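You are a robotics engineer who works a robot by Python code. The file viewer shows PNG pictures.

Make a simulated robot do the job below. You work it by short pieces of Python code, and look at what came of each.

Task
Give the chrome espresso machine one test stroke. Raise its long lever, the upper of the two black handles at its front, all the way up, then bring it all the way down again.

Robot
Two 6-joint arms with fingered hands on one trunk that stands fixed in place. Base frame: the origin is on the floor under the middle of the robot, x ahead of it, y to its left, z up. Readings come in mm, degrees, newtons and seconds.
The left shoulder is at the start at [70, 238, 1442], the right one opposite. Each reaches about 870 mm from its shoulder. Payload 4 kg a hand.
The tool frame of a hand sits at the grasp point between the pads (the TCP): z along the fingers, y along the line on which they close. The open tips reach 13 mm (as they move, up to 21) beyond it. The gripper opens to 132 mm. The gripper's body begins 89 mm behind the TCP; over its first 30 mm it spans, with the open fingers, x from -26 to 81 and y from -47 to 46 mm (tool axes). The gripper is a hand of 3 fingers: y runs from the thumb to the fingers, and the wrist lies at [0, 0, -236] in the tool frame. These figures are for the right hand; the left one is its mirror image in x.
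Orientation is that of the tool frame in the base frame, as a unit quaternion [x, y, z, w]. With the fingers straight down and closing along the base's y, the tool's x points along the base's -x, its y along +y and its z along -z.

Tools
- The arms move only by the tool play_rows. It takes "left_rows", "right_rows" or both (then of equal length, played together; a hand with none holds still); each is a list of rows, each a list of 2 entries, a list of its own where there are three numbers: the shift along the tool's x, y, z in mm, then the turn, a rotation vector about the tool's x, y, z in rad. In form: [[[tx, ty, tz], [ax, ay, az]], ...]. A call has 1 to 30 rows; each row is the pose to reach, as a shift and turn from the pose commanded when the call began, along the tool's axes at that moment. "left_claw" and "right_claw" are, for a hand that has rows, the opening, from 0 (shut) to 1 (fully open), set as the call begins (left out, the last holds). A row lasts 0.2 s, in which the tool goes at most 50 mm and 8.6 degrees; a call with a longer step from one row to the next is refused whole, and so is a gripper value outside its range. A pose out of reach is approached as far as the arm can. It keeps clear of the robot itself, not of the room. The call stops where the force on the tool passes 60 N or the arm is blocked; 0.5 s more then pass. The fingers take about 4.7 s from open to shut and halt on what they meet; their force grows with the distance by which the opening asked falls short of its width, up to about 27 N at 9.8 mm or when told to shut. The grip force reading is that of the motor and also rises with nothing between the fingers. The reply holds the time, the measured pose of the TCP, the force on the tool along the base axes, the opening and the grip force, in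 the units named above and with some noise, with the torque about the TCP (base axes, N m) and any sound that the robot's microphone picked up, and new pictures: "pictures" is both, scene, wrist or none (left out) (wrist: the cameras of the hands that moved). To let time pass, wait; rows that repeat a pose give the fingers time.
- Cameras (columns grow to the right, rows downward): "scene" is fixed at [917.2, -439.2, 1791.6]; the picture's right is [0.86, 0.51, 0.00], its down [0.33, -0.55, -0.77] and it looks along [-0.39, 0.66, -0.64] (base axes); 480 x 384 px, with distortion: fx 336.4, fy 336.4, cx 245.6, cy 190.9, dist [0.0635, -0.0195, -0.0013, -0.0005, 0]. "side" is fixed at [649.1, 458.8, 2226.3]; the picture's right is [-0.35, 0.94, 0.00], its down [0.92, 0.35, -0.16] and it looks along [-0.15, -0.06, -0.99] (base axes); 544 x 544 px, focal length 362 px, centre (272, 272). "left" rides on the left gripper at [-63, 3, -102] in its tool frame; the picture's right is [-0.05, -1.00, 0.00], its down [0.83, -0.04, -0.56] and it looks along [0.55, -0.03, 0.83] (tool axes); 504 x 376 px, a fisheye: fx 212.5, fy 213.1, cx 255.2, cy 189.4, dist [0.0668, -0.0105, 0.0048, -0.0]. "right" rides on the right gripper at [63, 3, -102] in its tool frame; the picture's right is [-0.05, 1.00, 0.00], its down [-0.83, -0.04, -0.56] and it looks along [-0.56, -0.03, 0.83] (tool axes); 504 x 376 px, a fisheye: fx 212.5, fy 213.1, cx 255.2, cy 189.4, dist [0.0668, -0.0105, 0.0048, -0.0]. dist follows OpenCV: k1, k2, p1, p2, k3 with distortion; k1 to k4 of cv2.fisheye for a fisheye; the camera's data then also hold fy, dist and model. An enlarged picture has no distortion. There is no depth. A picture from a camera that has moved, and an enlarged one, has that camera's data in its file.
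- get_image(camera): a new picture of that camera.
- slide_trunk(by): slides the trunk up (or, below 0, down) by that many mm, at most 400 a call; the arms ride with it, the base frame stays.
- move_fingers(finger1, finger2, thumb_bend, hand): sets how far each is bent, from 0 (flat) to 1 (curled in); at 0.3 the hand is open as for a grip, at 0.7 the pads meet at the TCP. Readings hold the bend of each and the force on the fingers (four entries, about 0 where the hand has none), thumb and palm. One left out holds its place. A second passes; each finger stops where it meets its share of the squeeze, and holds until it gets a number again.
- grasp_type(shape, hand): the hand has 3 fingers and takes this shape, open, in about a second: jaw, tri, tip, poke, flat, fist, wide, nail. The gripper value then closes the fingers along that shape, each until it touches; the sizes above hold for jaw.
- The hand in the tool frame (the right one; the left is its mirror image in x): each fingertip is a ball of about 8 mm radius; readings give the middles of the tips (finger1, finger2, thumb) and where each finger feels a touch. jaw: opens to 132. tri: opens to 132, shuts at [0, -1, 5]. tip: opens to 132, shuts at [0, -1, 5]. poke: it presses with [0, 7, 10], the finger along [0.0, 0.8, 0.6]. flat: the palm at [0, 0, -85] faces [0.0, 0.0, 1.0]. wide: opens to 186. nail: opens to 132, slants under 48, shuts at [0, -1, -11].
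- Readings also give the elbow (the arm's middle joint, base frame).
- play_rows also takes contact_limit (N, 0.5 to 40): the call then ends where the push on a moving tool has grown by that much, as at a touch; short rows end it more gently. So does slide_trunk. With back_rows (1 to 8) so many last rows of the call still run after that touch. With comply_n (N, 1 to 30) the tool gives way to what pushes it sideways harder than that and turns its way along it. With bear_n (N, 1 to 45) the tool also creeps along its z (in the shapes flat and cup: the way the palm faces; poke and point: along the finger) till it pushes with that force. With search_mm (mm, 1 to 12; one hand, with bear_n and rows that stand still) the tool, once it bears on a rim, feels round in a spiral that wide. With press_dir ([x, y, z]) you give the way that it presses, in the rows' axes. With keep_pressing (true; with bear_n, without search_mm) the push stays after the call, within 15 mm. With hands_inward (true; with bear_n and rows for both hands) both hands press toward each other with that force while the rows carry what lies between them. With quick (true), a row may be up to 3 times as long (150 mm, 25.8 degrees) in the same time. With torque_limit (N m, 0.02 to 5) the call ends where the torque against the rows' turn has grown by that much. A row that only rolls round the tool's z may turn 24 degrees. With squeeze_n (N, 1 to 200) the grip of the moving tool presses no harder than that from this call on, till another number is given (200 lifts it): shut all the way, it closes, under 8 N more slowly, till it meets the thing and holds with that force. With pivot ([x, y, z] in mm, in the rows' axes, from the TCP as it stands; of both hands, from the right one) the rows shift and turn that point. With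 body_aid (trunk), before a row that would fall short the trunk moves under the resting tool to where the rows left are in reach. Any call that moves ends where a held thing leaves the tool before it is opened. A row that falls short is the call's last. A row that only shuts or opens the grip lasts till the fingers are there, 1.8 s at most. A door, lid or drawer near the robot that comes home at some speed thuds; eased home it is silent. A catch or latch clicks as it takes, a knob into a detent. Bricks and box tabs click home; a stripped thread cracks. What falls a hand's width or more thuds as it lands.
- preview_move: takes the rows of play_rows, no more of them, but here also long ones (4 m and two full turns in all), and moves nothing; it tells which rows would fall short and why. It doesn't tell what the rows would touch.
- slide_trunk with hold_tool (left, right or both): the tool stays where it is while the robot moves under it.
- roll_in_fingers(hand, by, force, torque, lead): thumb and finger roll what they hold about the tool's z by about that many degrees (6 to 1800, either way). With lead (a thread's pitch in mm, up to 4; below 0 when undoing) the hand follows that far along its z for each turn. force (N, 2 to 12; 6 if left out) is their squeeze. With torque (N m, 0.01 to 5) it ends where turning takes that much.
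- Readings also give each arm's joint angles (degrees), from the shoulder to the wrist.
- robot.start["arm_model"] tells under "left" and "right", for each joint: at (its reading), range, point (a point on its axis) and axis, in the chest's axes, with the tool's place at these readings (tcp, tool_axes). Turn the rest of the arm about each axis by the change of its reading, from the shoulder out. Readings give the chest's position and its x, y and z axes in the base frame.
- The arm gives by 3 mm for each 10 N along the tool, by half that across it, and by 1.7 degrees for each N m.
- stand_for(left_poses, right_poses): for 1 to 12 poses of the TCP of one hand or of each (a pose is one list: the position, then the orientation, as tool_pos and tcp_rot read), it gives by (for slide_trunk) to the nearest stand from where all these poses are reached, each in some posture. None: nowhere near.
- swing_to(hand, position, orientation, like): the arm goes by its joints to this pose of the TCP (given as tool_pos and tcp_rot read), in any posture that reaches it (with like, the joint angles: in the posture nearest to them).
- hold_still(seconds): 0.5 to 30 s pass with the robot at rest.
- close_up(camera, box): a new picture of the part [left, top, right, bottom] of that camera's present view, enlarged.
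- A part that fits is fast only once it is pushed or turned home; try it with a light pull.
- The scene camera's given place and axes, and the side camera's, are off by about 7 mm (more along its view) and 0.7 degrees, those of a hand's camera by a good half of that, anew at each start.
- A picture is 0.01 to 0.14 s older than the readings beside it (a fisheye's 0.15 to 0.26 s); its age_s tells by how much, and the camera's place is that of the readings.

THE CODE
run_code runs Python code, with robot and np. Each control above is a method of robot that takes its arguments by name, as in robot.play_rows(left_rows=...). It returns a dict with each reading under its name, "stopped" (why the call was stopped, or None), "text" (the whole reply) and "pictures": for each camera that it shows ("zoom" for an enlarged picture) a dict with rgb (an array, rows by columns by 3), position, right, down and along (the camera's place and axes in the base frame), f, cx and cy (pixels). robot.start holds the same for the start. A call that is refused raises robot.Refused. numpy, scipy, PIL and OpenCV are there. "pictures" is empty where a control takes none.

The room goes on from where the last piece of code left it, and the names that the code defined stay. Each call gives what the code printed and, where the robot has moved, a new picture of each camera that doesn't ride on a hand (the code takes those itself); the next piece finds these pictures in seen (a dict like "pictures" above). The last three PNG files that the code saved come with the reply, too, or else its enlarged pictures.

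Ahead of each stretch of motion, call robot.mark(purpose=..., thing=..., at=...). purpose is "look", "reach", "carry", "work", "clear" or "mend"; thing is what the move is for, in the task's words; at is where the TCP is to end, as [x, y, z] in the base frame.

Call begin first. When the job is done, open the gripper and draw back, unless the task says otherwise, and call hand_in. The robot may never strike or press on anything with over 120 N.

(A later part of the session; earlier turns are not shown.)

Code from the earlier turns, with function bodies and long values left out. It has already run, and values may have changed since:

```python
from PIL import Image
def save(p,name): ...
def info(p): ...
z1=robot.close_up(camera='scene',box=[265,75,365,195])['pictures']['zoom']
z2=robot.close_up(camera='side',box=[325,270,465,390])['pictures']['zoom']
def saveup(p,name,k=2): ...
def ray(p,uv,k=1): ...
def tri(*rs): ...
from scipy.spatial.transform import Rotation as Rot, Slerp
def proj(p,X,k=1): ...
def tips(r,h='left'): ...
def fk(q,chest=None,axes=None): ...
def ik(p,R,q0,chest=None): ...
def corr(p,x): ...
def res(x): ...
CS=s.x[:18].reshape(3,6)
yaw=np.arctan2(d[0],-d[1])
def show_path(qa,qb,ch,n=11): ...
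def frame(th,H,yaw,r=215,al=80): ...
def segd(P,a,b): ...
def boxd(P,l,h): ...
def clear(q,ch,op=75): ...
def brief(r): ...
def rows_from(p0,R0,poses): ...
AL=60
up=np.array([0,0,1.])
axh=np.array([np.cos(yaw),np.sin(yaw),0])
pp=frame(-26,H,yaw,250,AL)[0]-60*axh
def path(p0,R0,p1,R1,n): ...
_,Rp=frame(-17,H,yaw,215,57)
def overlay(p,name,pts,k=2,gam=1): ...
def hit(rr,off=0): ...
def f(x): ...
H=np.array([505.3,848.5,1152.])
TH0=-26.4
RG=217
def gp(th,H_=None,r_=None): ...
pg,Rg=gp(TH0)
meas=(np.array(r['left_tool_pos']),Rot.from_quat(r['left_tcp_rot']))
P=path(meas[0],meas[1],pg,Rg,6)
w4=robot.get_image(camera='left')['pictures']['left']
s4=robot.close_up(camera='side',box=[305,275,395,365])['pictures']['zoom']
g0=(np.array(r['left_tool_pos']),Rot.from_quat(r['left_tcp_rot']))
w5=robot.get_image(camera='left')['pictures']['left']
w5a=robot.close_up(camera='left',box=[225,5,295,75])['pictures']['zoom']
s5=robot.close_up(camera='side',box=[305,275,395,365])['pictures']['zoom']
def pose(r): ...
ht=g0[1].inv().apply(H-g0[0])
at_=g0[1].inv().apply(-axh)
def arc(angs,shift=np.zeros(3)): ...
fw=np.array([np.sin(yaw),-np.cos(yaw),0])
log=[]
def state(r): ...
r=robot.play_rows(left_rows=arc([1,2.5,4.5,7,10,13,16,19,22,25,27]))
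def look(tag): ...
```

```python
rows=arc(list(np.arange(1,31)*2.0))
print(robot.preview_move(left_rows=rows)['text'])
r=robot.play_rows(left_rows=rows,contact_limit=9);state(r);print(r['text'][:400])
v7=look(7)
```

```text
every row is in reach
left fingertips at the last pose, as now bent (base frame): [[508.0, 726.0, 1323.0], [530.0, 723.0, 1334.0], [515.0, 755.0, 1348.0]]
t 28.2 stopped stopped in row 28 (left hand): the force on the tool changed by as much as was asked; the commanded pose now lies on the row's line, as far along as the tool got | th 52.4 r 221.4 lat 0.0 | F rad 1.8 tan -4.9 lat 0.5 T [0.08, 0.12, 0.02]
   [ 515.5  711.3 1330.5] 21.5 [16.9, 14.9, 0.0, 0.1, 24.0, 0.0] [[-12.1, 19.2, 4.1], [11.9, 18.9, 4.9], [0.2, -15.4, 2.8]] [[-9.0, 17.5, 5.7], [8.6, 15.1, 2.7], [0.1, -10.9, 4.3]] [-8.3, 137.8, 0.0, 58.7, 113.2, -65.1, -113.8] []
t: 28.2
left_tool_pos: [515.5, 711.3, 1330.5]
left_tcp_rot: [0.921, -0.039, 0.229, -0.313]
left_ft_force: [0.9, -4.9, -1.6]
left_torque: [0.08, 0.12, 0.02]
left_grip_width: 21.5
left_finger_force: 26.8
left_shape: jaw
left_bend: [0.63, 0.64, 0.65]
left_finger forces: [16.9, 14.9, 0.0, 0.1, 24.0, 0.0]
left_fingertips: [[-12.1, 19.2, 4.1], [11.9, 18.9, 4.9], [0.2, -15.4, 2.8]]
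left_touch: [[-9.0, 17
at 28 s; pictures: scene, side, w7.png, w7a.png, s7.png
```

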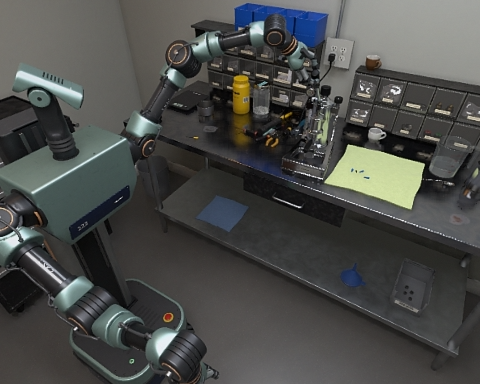

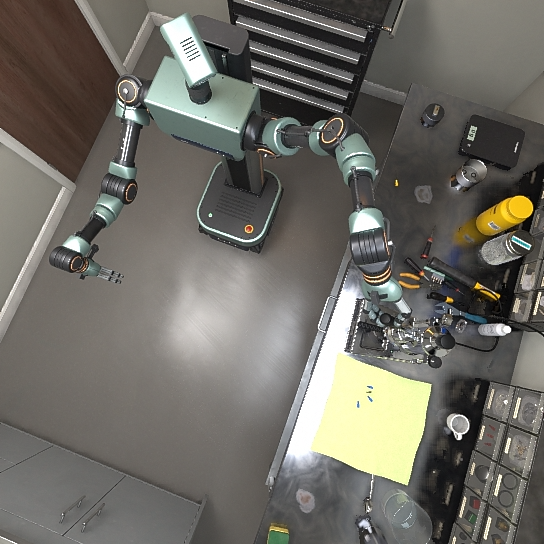

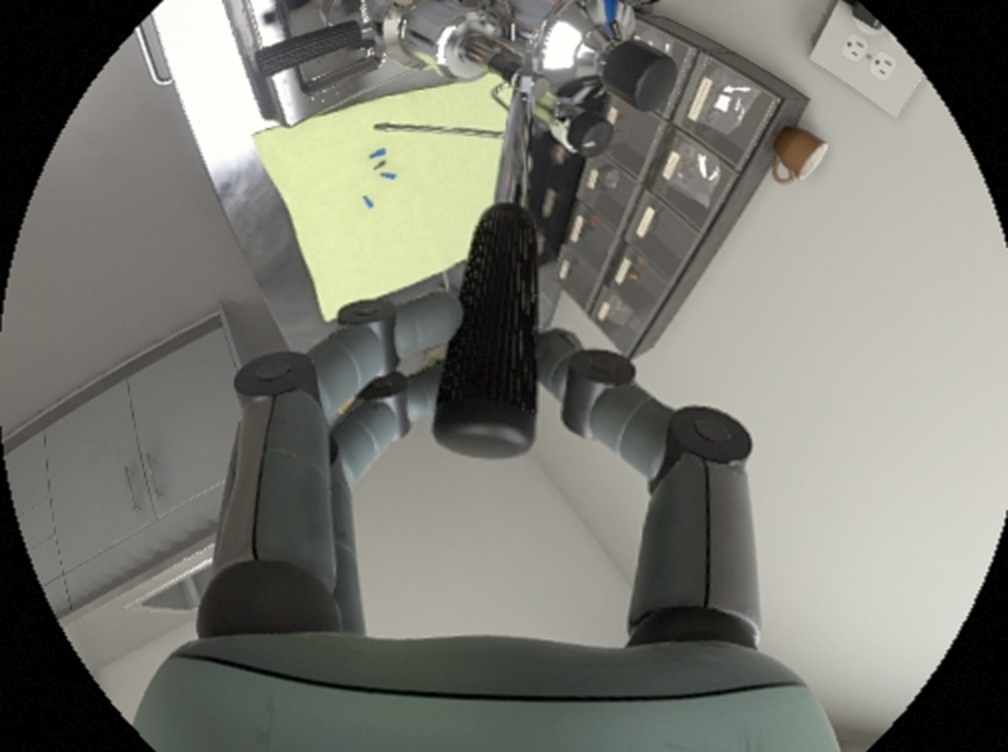

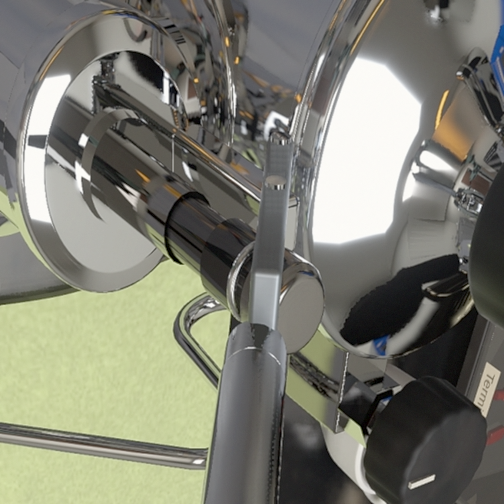

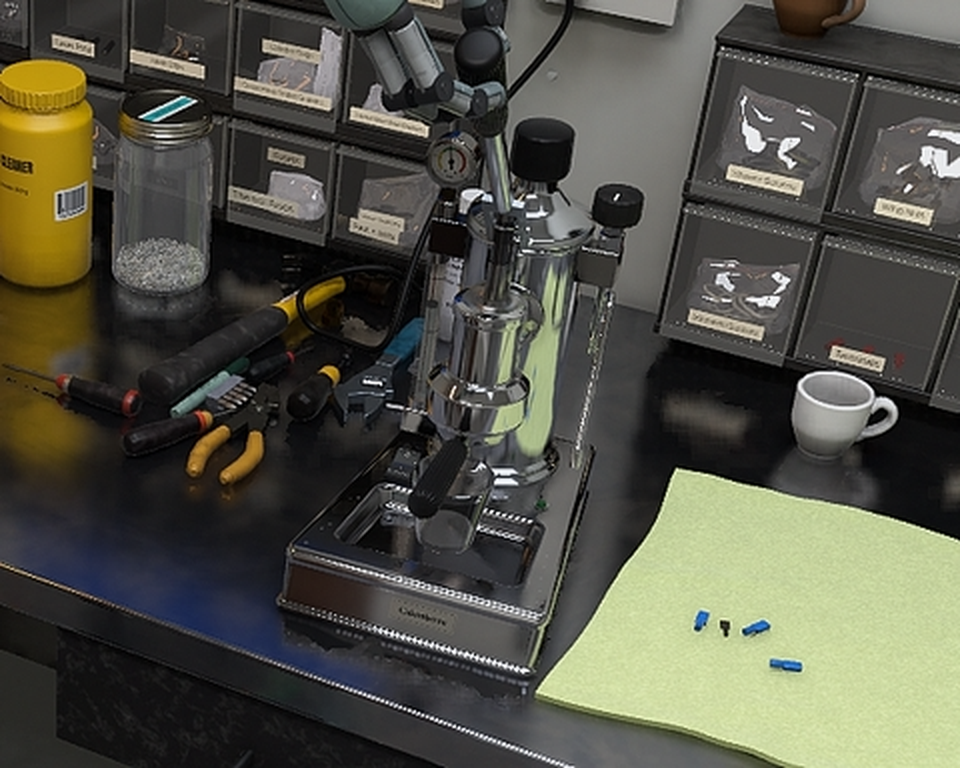

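```python
t1=robot.close_up(camera='side',box=[365,290,455,380])['pictures']['zoom'];overlay(t1,'t1.png',[],gam=.7)
r=robot.play_rows(left_rows=arc(list(np.arange(1,13)*0.5)),contact_limit=11);state(r)
t2=robot.close_up(camera='side',box=[365,290,455,380])['pictures']['zoom'];overlay(t2,'t2.png',[],gam=.7)
s8=robot.close_up(camera='scene',box=[255,65,375,195])['pictures']['zoom'];overlay(s8,'s8.png',[])
```

```text
t 29.8 stopped stopped in row 5 (left hand): the force on the tool changed by as much as was asked; the commanded pose now lies on the row's line, as far along as the tool got | th 52.5 r 220.4 lat 0.2 | F rad 2.8 tan -7.3 lat 0.3 T [0.21, 0.12, -0.02]
   [ 515.6  712.5 1330.1] 21.4 [17.5, 16.2, 0.0, 0.0, 22.7, 0.1] [[-11.8, 21.6, 4.9], [11.6, 20.0, 4.3], [-0.1, -15.6, 2.9]] [[-9.0, 17.8, 5.8], [9.1, 16.0, 2.7], [0.3, -10.0, 3.8]] [-10.1, 138.2, 0.0, 55.1, 117.0, -66.5, -116.0] []
at 30 s; pictures: scene, side, t1.png, t2.png, s8.png
```

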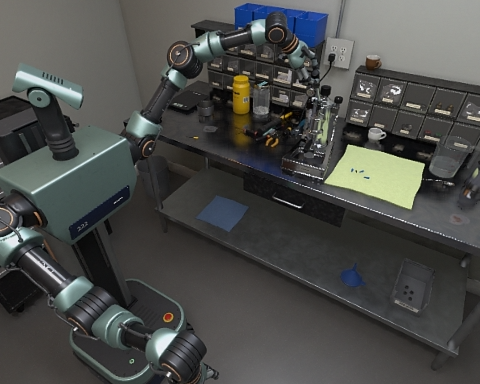

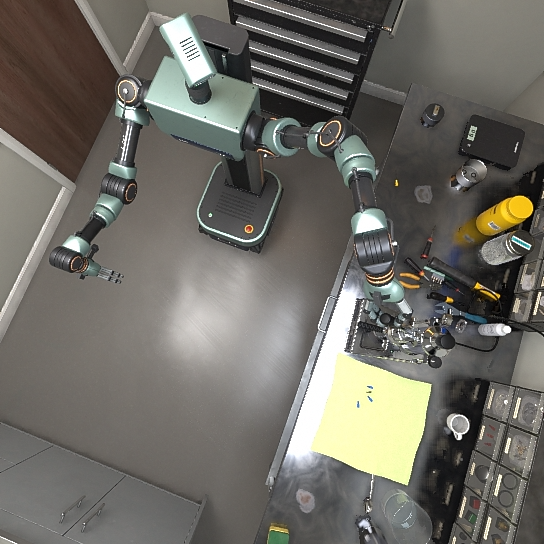

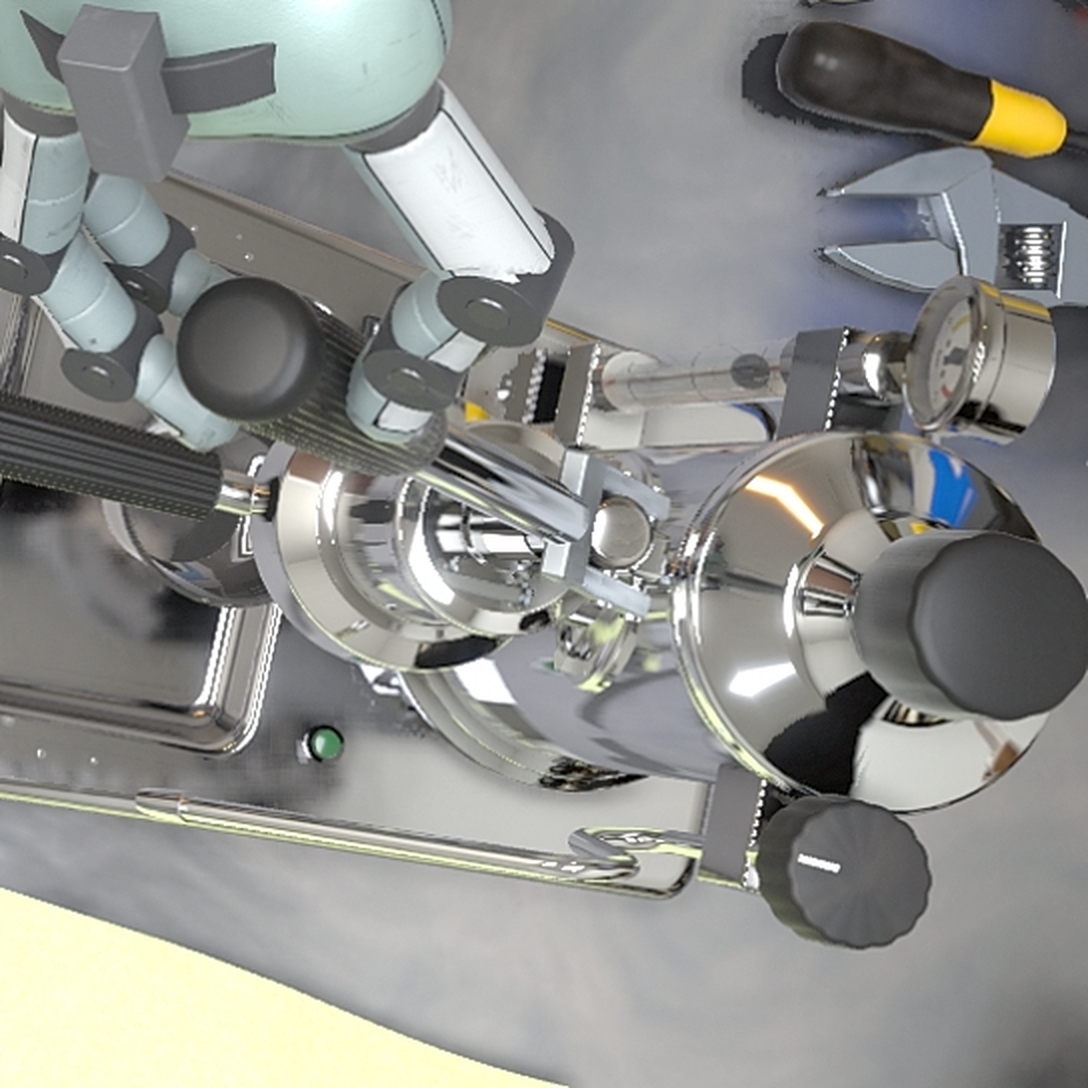

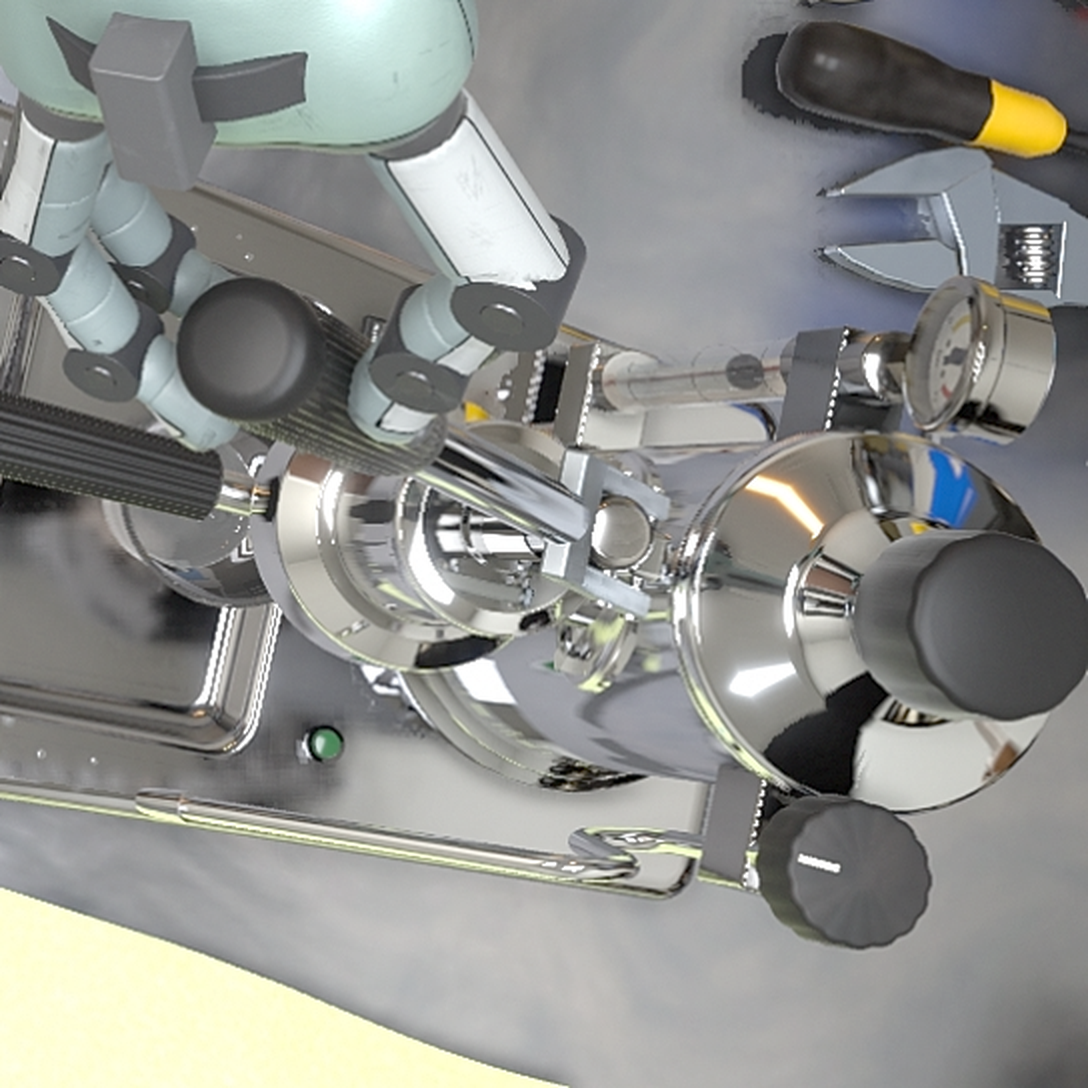

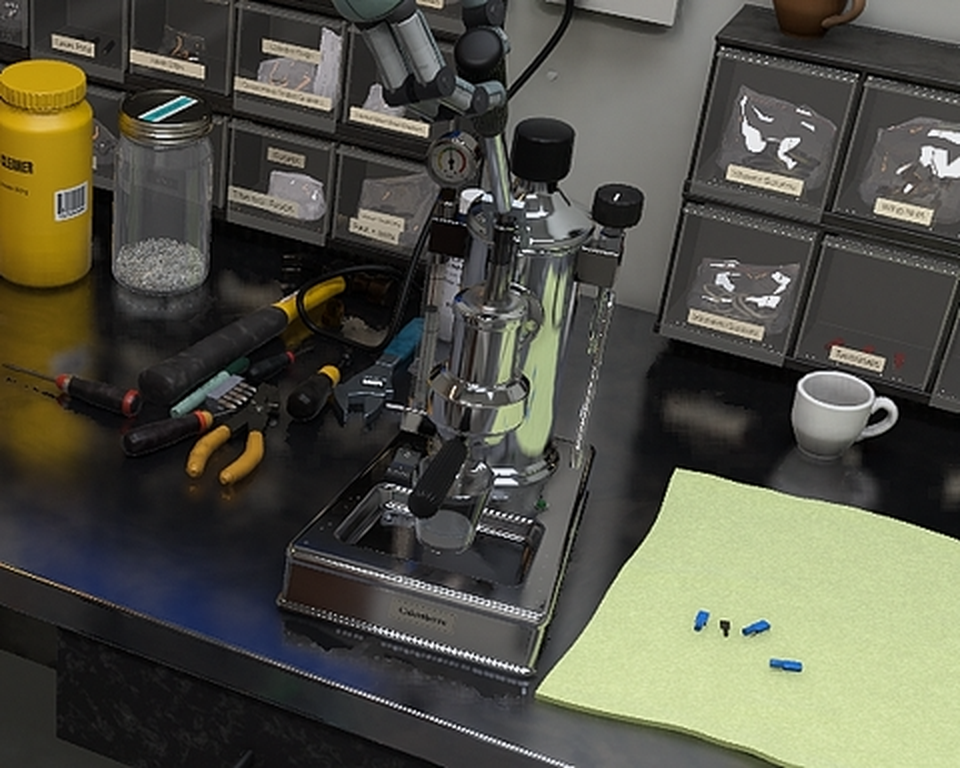

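```python
def ang(r):
    p,R=pose(r);c=p+R.apply([0,0,4.5])-H;return np.degrees(np.arctan2(c[2],c@fw))
def target(th):
    rad=np.polyval(np.polyfit([-26.2,0.2,52.4],[214.3,215.9,220.9],2),th)
    R=Rot.from_rotvec(-axh*np.radians(th+26.4))*g0[1]
    return frame(th,H,yaw,rad)[0]-R.apply([0,0,4.5]),R
def down_rows(r,ths):
    p,R=pose(r);a=ang(r);p0,R0=target(a);dp=p-p0;dr=(R*R0.inv()).as_rotvec();print('offset',dp,np.degrees(dr))
    P=[]
    for t in ths:
        w=(t-ths[-1])/(a-ths[-1]);pt,Rt=target(t);P.append((pt+w*dp,Rot.from_rotvec(w*dr)*Rt))
    return rows_from(p,R,P)
robot.mark(purpose='work',thing='bring the long lever all the way down',at=g0[0].round(0).tolist())
r=robot.play_rows(left_rows=down_rows(r,[51.5,50,48]+list(np.arange(45.5,20,-2.5))+[19]));state(r)
F=np.linalg.norm(r['left_ft_force'])
if r['stopped'] is None and F<16 and r['left_grip_width']>17:
    r=robot.play_rows(left_rows=down_rows(r,[18]+list(np.arange(16,-20,-2.5))+[-20.5]));state(r)
v9=look(9)
```

```text
offset [ 0.184  0.511 -0.261] [-3.225  0.125 -0.102]
t 33.8 stopped None | th 19.8 r 219.4 lat 1.6 | F rad 2.6 tan 1.0 lat -0.7 T [0.09, -0.02, 0.14]
   [ 523.6  639.1 1227.5] 21.8 [15.8, 14.8, 0.0, 0.1, 26.6, 0.0] [[-12.6, 17.8, 3.9], [11.9, 15.8, 4.7], [-0.7, -19.4, 4.4]] [[-9.2, 14.2, 5.1], [9.3, 12.4, 1.7], [0.6, -13.7, 4.0]] [-4.2, 128.3, 0.0, 107.5, 49.2, -74.8, -67.8] []
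offset [ 1.743 -1.699  0.607] [ 0.432 -0.697  0.209]
t 37.6 stopped None | th -20.6 r 215.0 lat 0.7 | F rad 2.5 tan 1.7 lat 0.6 T [0.11, -0.11, 0.06]
   [ 522.2  644.2 1075.1] 21.5 [15.3, 15.8, 0.0, 0.0, 26.0, 0.0] [[-12.6, 17.8, 3.9], [11.9, 15.8, 4.7], [-0.7, -19.4, 4.4]] [[-8.8, 13.9, 4.1], [8.9, 12.8, 2.0], [0.0, -13.7, 4.0]] [-51.3, 129.8, 0.0, 105.0, 8.3, -103.5, -41.9] []
at 38 s; pictures: scene, side, w9.png, w9a.png, s9.png
```

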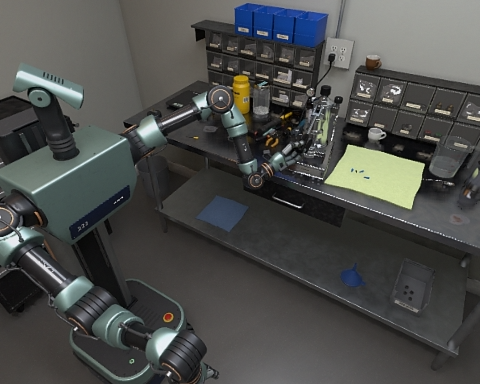

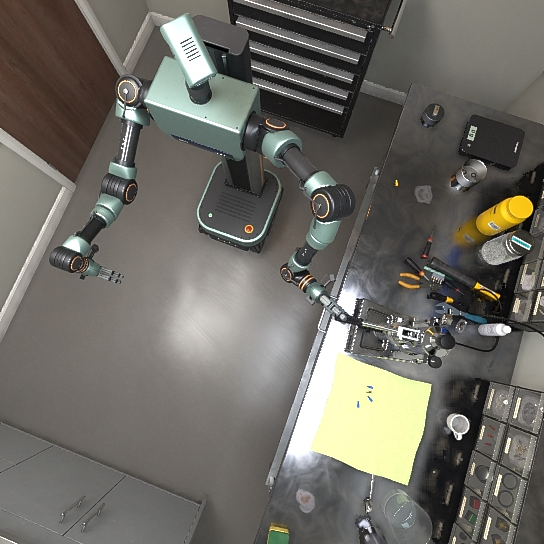

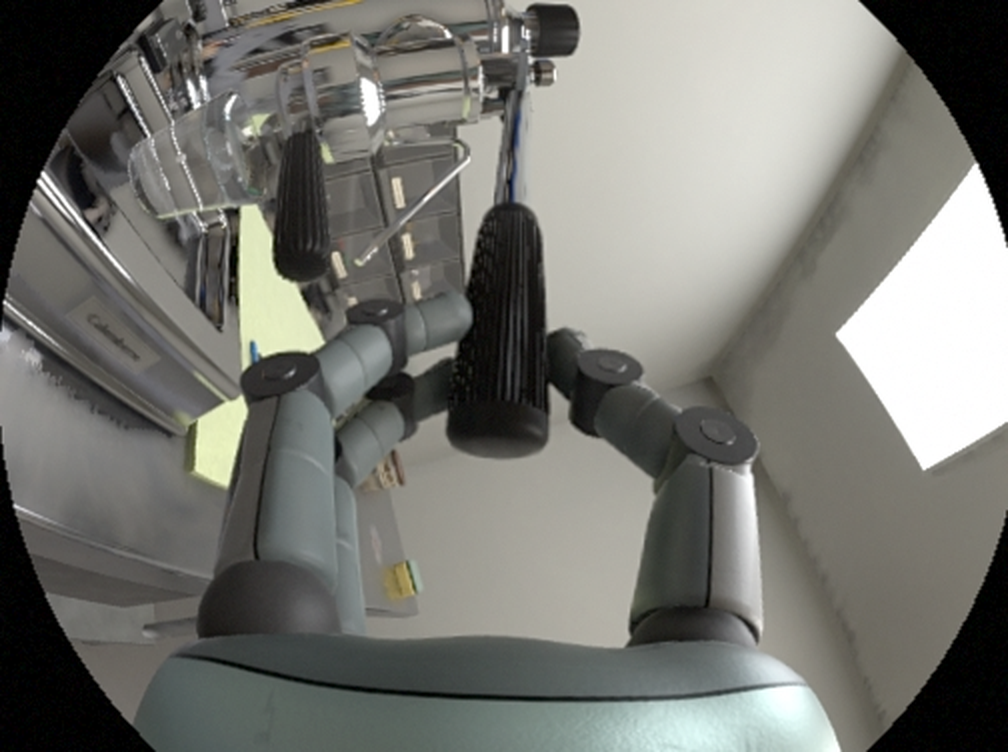

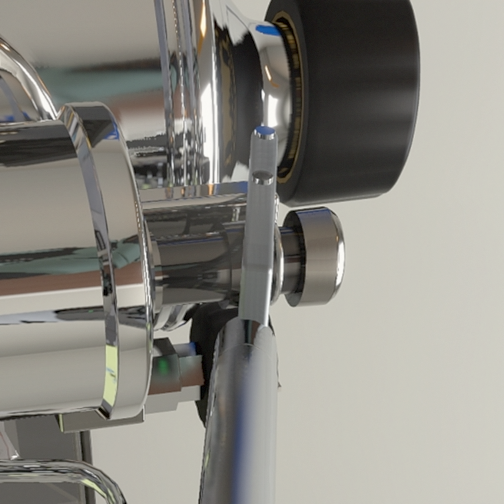

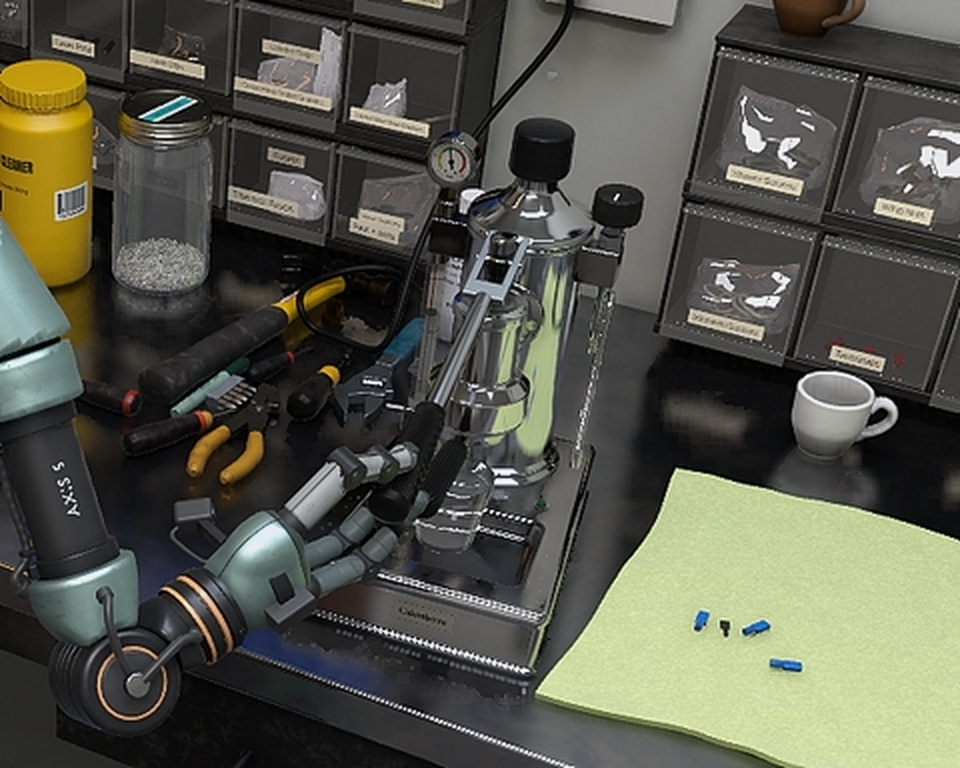

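```python
rows=down_rows(r,list(np.arange(-21.5,-29.6,-0.8)))
print(robot.preview_move(left_rows=rows)['text'])
r=robot.play_rows(left_rows=rows,contact_limit=10);state(r)
s10=robot.close_up(camera='side',box=[305,275,395,365])['pictures']['zoom'];overlay(s10,'s10.png',[])
w10=robot.get_image(camera='left')['pictures']['left'];overlay(w10,'w10.png',[],gam=.7)
```

```text
offset [ 0.682 -0.347 -0.17 ] [ 0.088 -0.071 -0.546]
every row is in reach
left fingertips at the last pose, as now bent (base frame): [[508.0, 678.0, 1029.0], [530.0, 668.0, 1025.0], [521.0, 656.0, 1058.0]]
t 40.3 stopped stopped in row 11 (left hand): the force on the tool changed by as much as was asked; the commanded pose now lies on the row's line, as far along as the tool got | th -27.0 r 213.8 lat -0.4 | F rad 2.9 tan 1.9 lat 1.1 T [0.0, -0.13, 0.04]
   [ 520.2  655.1 1053.2] 21.3 [15.0, 16.2, 0.0, 0.0, 26.6, 0.1] [[-11.2, 17.6, 4.4], [11.5, 15.0, 3.7], [-0.4, -20.0, 4.3]] [[-8.8, 13.5, 5.8], [9.4, 12.2, 1.5], [-0.5, -13.8, 4.3]] [-61.7, 132.6, 0.0, 97.8, 7.4, -107.4, -38.6] []
at 40 s; pictures: scene, side, s10.png, w10.png
```

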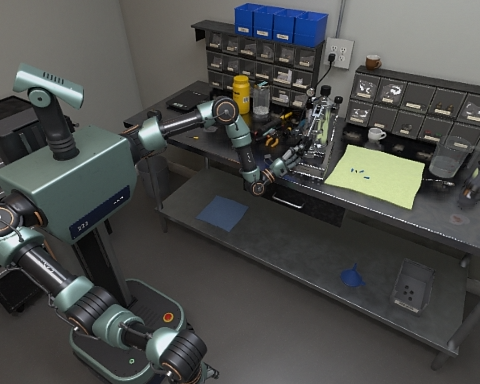

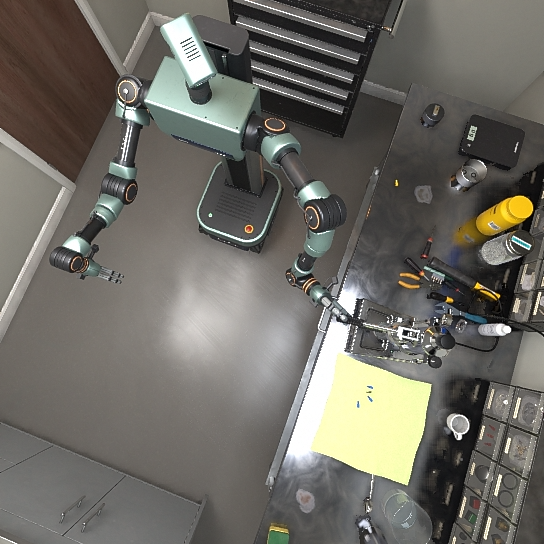

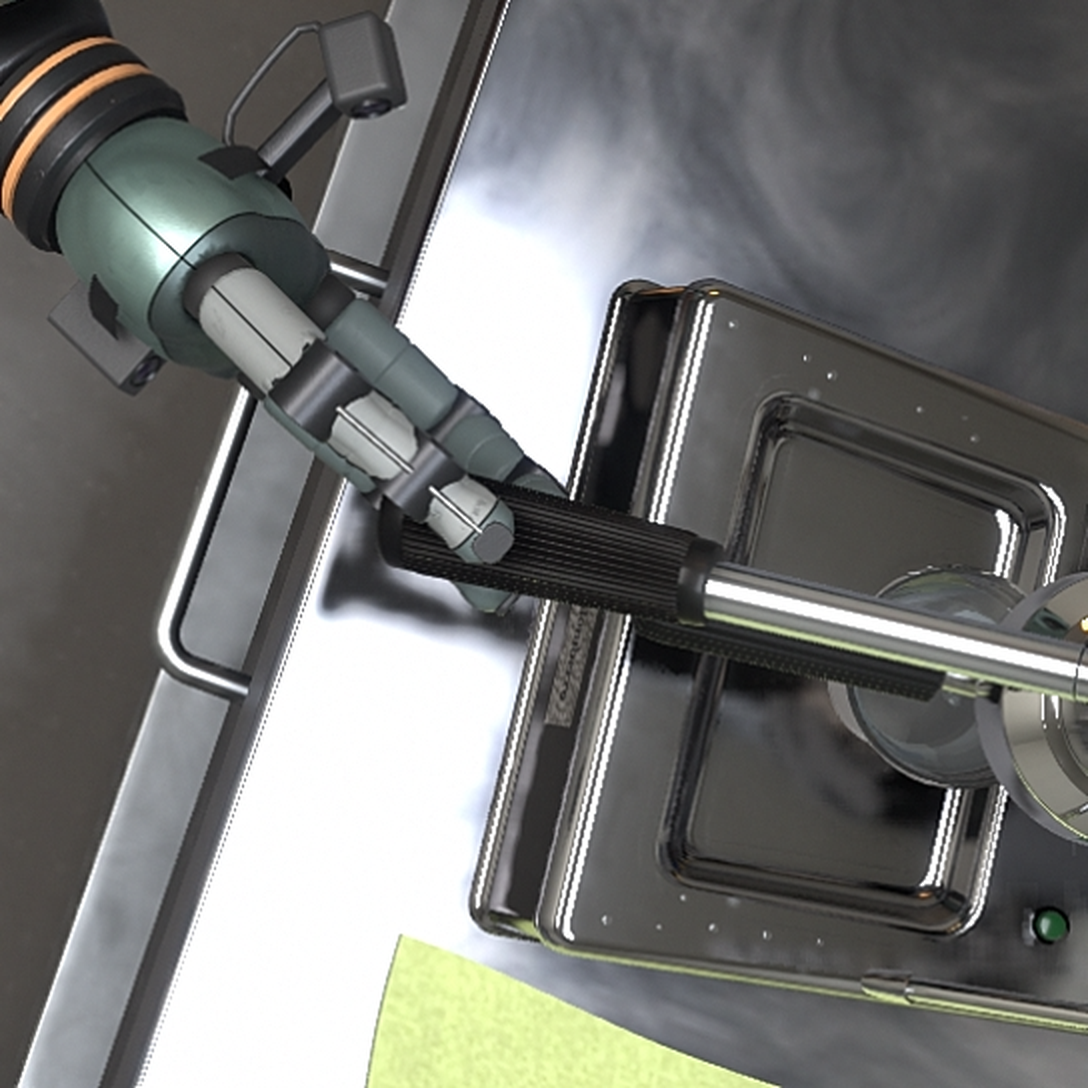

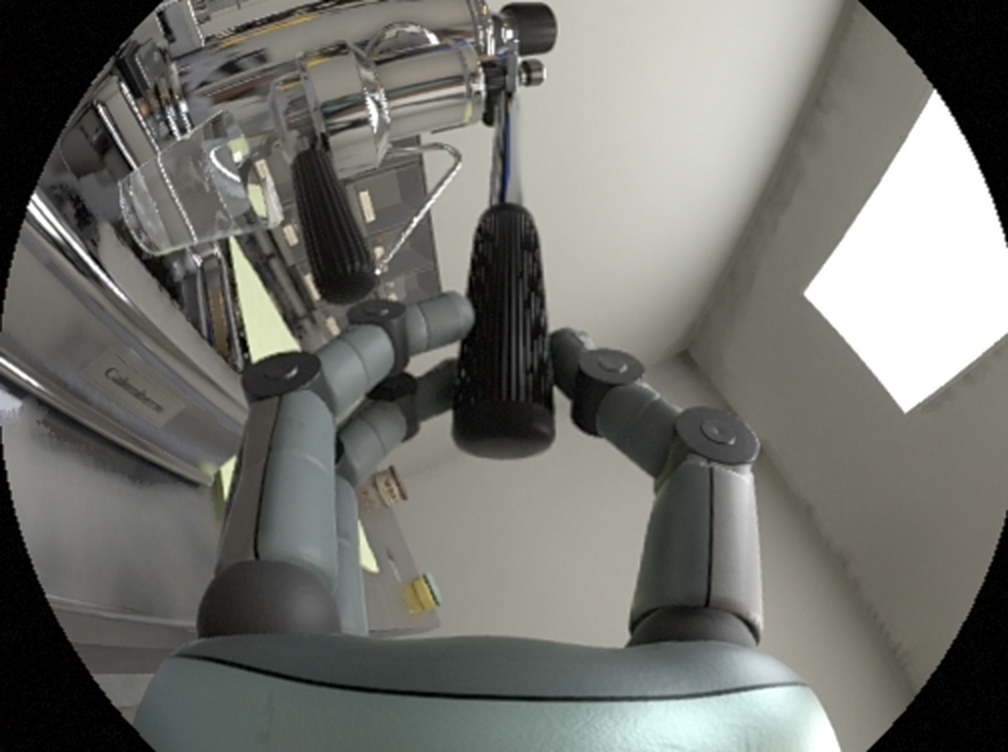

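```python
pe=np.array([440.,565,1055]);_,Re=frame(-12,H,yaw,215,44)
P=path(*pose(r),pe,Re,8)
pv=robot.preview_move(left_rows=rows_from(*pose(r),P))['text'];print(pv)
for p,R in P: print((segd(p+R.apply([[12,42,5],[-12,42,5],[0,-42,5]]),H,frame(TH0,H,yaw,240)[0])-22).round(0),end=' ')
if pv.startswith('every row'):
    robot.mark(purpose='clear',thing='long lever of the espresso machine',at=pe.tolist())
    r=robot.play_rows(left_rows=[[[0,0,0],[0,0,0]]],left_claw=0.5);state(r)
    if r['left_grip_width']>50:
        r=robot.play_rows(left_rows=rows_from(*pose(r),path(*pose(r),pe,Re,8)),left_claw=1.0);brief(r)
e1=robot.close_up(camera='scene',box=[265,75,365,195])['pictures']['zoom']
e2=robot.close_up(camera='side',box=[325,270,465,390])['pictures']['zoom']
Image.fromarray(np.hstack([z1['rgb'],e1['rgb']]).astype(np.uint8)).save('e1.png')
Image.fromarray(np.hstack([z2['rgb'],e2['rgb']]).astype(np.uint8)).save('e2.png')
e3=robot.close_up(camera='left',box=[100,0,340,180])['pictures']['zoom'];overlay(e3,'e3.png',[],gam=.7)
```

```text
left hand would fall short: row 5, 6, 7, 8 (row 5: the arm can't take that pose from this posture; short by 5.0 mm and 1.0 degrees; the last pose is in reach with the trunk moved by 100.0 mm; with body_aid the robot looks for a place from which the rows are in reach)
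left fingertips at the last pose, as now bent (base frame): [[432.0, 579.0, 1040.0], [451.0, 563.0, 1038.0], [443.0, 564.0, 1074.0]]
[19. 22. 22.] [15. 24. 29.] [15. 28. 39.] [25. 37. 51.] [40. 50. 65.] [56. 64. 79.] [70. 76. 91.] [81. 86. 99.]
at 40 s; pictures: scene, side, e1.png, e2.png, e3.png
```

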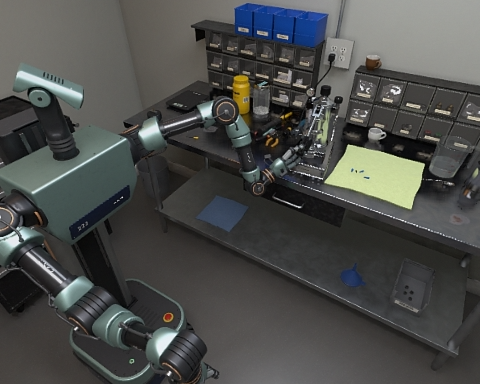

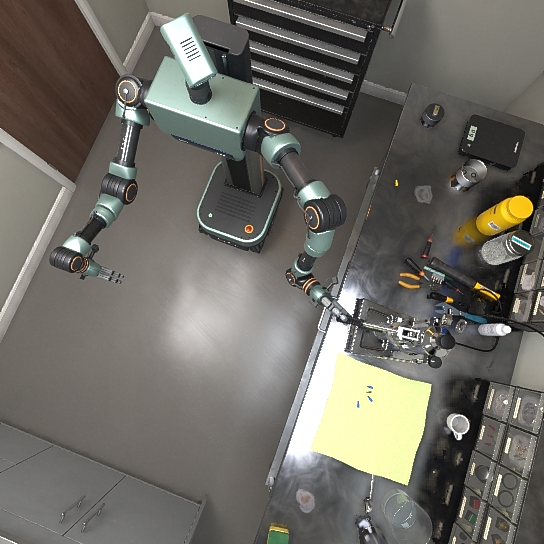

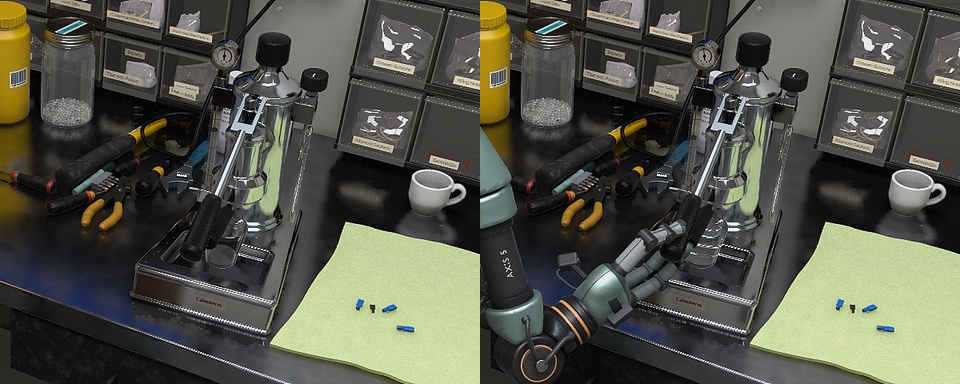

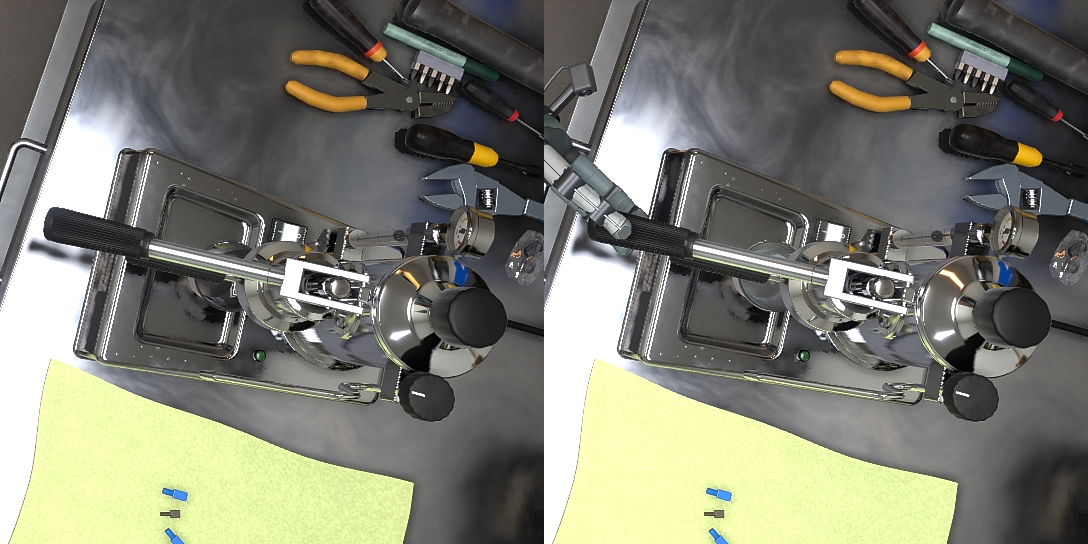

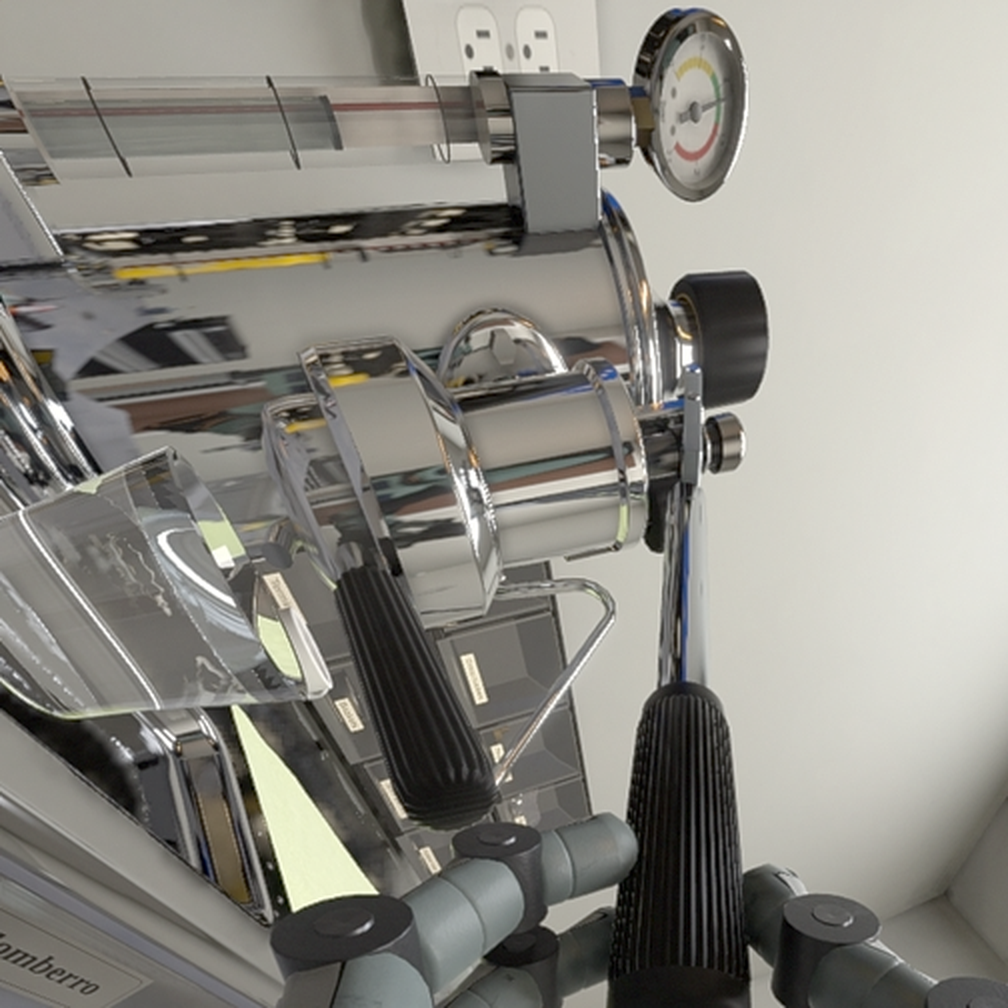

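```python
for pe,th,al in (([470,570,1050],-8,52),([500,555,1040],-10,42),([520,545,1030],-14,32),([540,540,1030],-18,25),([560,545,1035],-18,25)):
    pe=np.array(pe,float);_,Re=frame(th,H,yaw,215,al);P=path(*pose(r),pe,Re,8)
    print(pe,th,al,ik(pe,Re,r['left_joint angles'],r['chest position'])[0].round(0),robot.preview_move(left_rows=rows_from(*pose(r),P))['text'][:60])
    print('   ',[int((segd(p+R.apply([[12,42,5],[-12,42,5],[0,-42,5]]),H,frame(TH0,H,yaw,240)[0])-22).min()) for p,R in P])
```

```text
[ 470.  570. 1050.] -8 52 [ -39.  114.    0.  128.   -3. -107.  -51.] every row is in reach
left fingertips at the last pose, as n
    [19, 15, 12, 17, 28, 40, 52, 61]
[ 500.  555. 1040.] -10 42 [-39. 110.   0. 126. -14. -98. -56.] every row is in reach
left fingertips at the last pose, as n
    [20, 15, 14, 19, 28, 39, 50, 59]
[ 520.  545. 1030.] -14 32 [-32.  90.   0. 124. -33. -80. -73.] every row is in reach
left fingertips at the last pose, as n
    [20, 17, 15, 19, 29, 42, 54, 63]
[ 540.  540. 1030.] -18 25 [-32.  90.   0. 120. -37. -71. -74.] left hand would fall short: row 8 (row 8: the arm can't take
    [20, 16, 12, 16, 28, 42, 55, 65]
[ 560.  545. 1035.] -18 25 [-36. 101.   0. 118. -32. -74. -65.] every row is in reach
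left fingertips at the last pose, as n
    [19, 15, 11, 14, 26, 40, 53, 63]
at 40 s; pictures: scene, side
```

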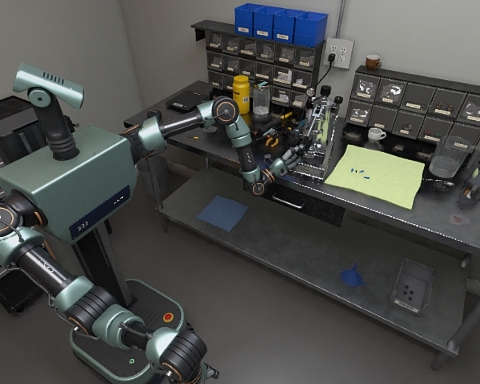

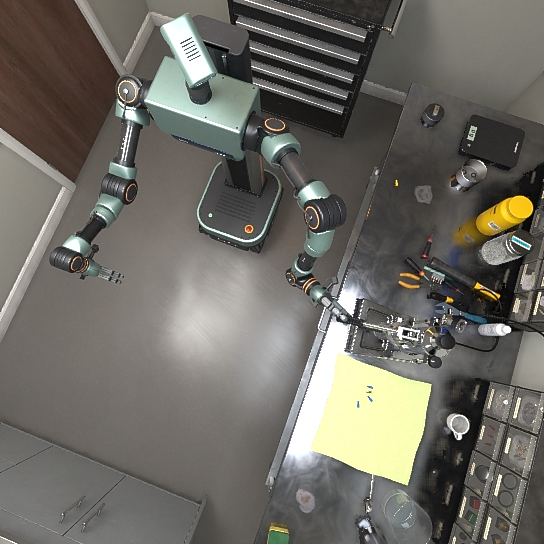

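```python
for pe,th,al in (([515,505,1020],-8,32),([510,520,1025],-8,36),([500,555,1040],-10,42)):
    pe=np.array(pe,float);_,Re=frame(th,H,yaw,215,al);P=path(*pose(r),pe,Re,10)
    q=ik(pe,Re,r['left_joint angles'],r['chest position'])[0];pv=robot.preview_move(left_rows=rows_from(*pose(r),P))['text']
    c=min((segd(p+R.apply([[12,42,5],[-12,42,5],[0,-42,5]]),H,frame(TH0,H,yaw,240)[0])-22).min() for p,R in P)
    print(pe,q.round(0),pv[:40],c)
    if pv.startswith('every row') and q[1]>103 and c>11: break
robot.mark(purpose='clear',thing='long lever of the espresso machine',at=pe.tolist())
r=robot.play_rows(left_rows=[[[0,0,0],[0,0,0]]],left_claw=0.5);state(r)
if r['left_grip_width']>55:
    r=robot.play_rows(left_rows=rows_from(*pose(r),path(*pose(r),pe,Re,10)),left_claw=1.0);brief(r)
e1=robot.close_up(camera='scene',box=[265,75,365,195])['pictures']['zoom']
e2=robot.close_up(camera='side',box=[325,270,465,390])['pictures']['zoom']
Image.fromarray(np.hstack([z1['rgb'],e1['rgb']]).astype(np.uint8)).save('e1.png')
Image.fromarray(np.hstack([z2['rgb'],e2['rgb']]).astype(np.uint8)).save('e2.png')
e3=robot.close_up(camera='scene',box=[280,105,345,170])['pictures']['zoom'];saveup(e3,'e3.png')
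```

```text
[ 515.  505. 1020.] [-45. 118.   0. 129. -16. -96. -48.] every row is in reach
left fingertips at 16.50517567120457
t 41.8 stopped None | th -27.6 r 213.5 lat -2.1 | F rad -0.3 tan 1.0 lat 0.8 T [-0.03, 0.02, 0.05]
   [ 518.4  656.3 1051.2] 65.9 [0.0, 0.0, 0.1, 0.0, 0.1, 0.0] [[-12.0, 39.6, 4.3], [12.6, 40.6, 5.9], [0.1, -42.6, 3.6]] None [-61.6, 132.3, 0.0, 98.1, 7.6, -107.3, -39.0] []
stopped None
t 44.8
left_tool_pos [514.8, 505.1, 1019.2]
left_tcp_rot [-0.588, 0.34, -0.288, 0.675]
left_ft_force [0.7, 0.5, 0.6]
left_torque [0.01, 0.0, -0.02]
left_grip_width 132.1
left_finger forces [0.0, 0.0, 0.0, 0.0, 0.0, 0.0]
left_fingertips [[-12.0, 74.2, 5.3], [12.1, 74.0, 4.6], [0.1, -75.2, 4.3]]
left_joint angles [-45.7, 119.1, 0.0, 129.5, -14.9, -98.1, -46.9]
chest position [3.3, 1.0, 1164.2]
at 45 s; pictures: scene, side, e1.png, e2.png, e3.png
```

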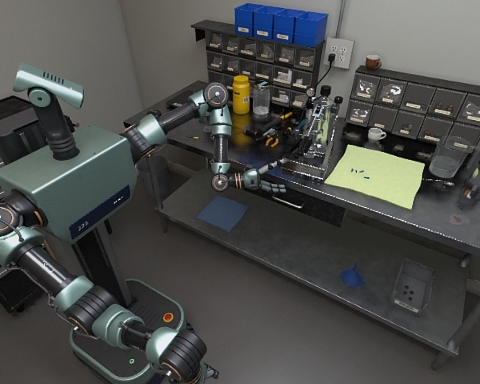

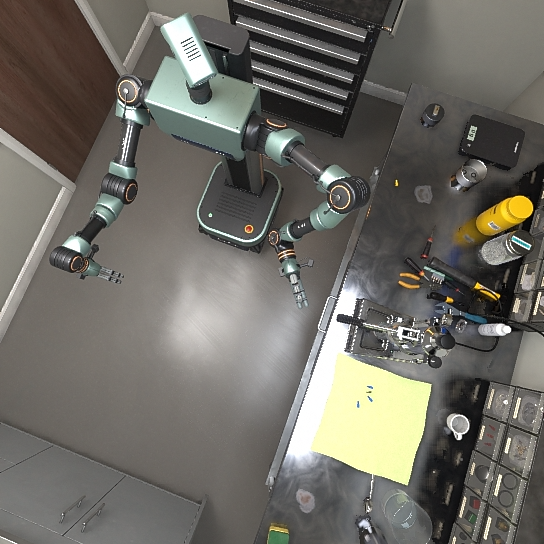

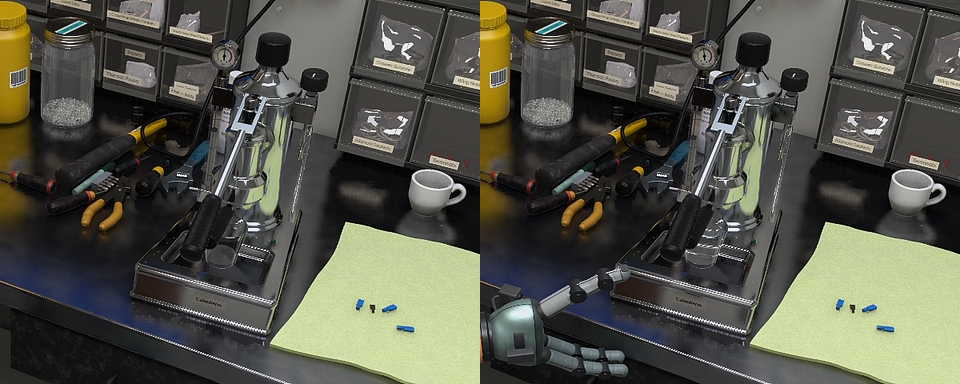

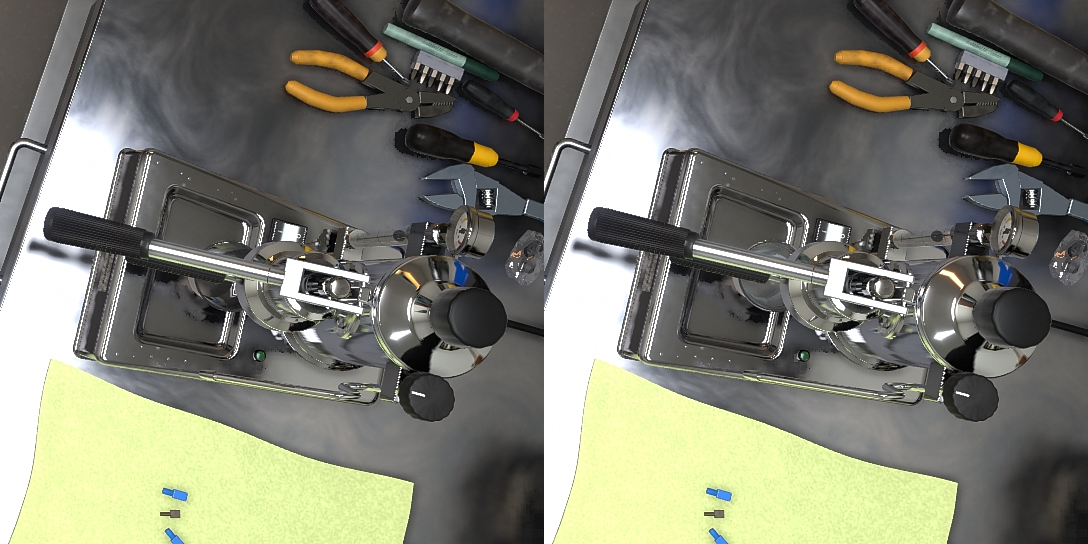

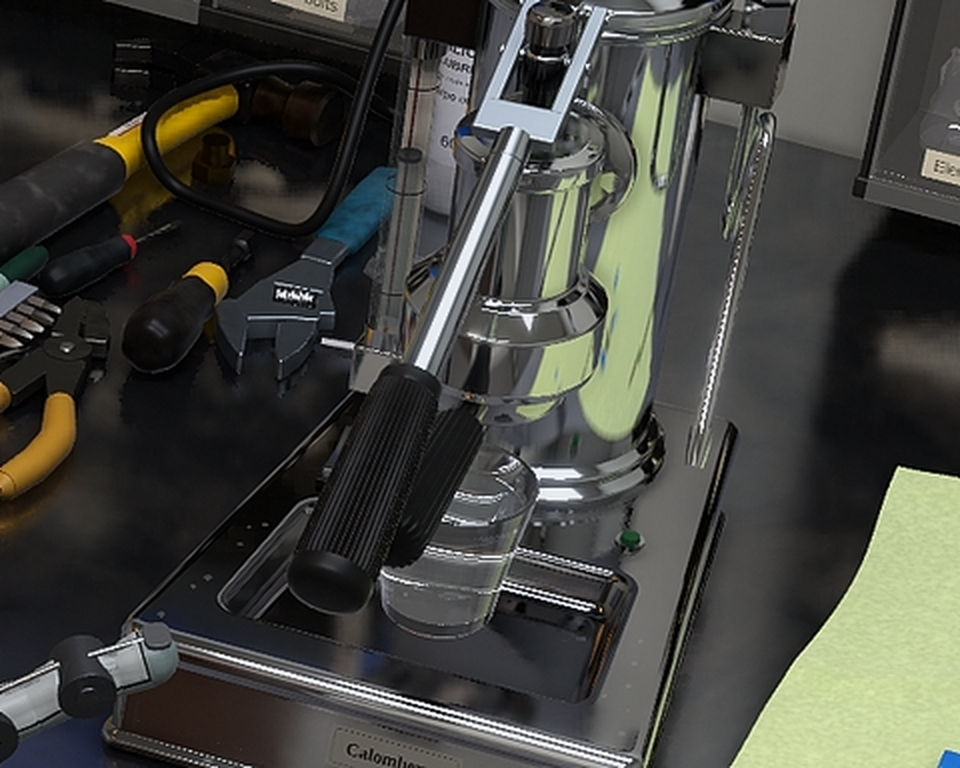

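Request:
hand_in()

```text
Handed in.
```

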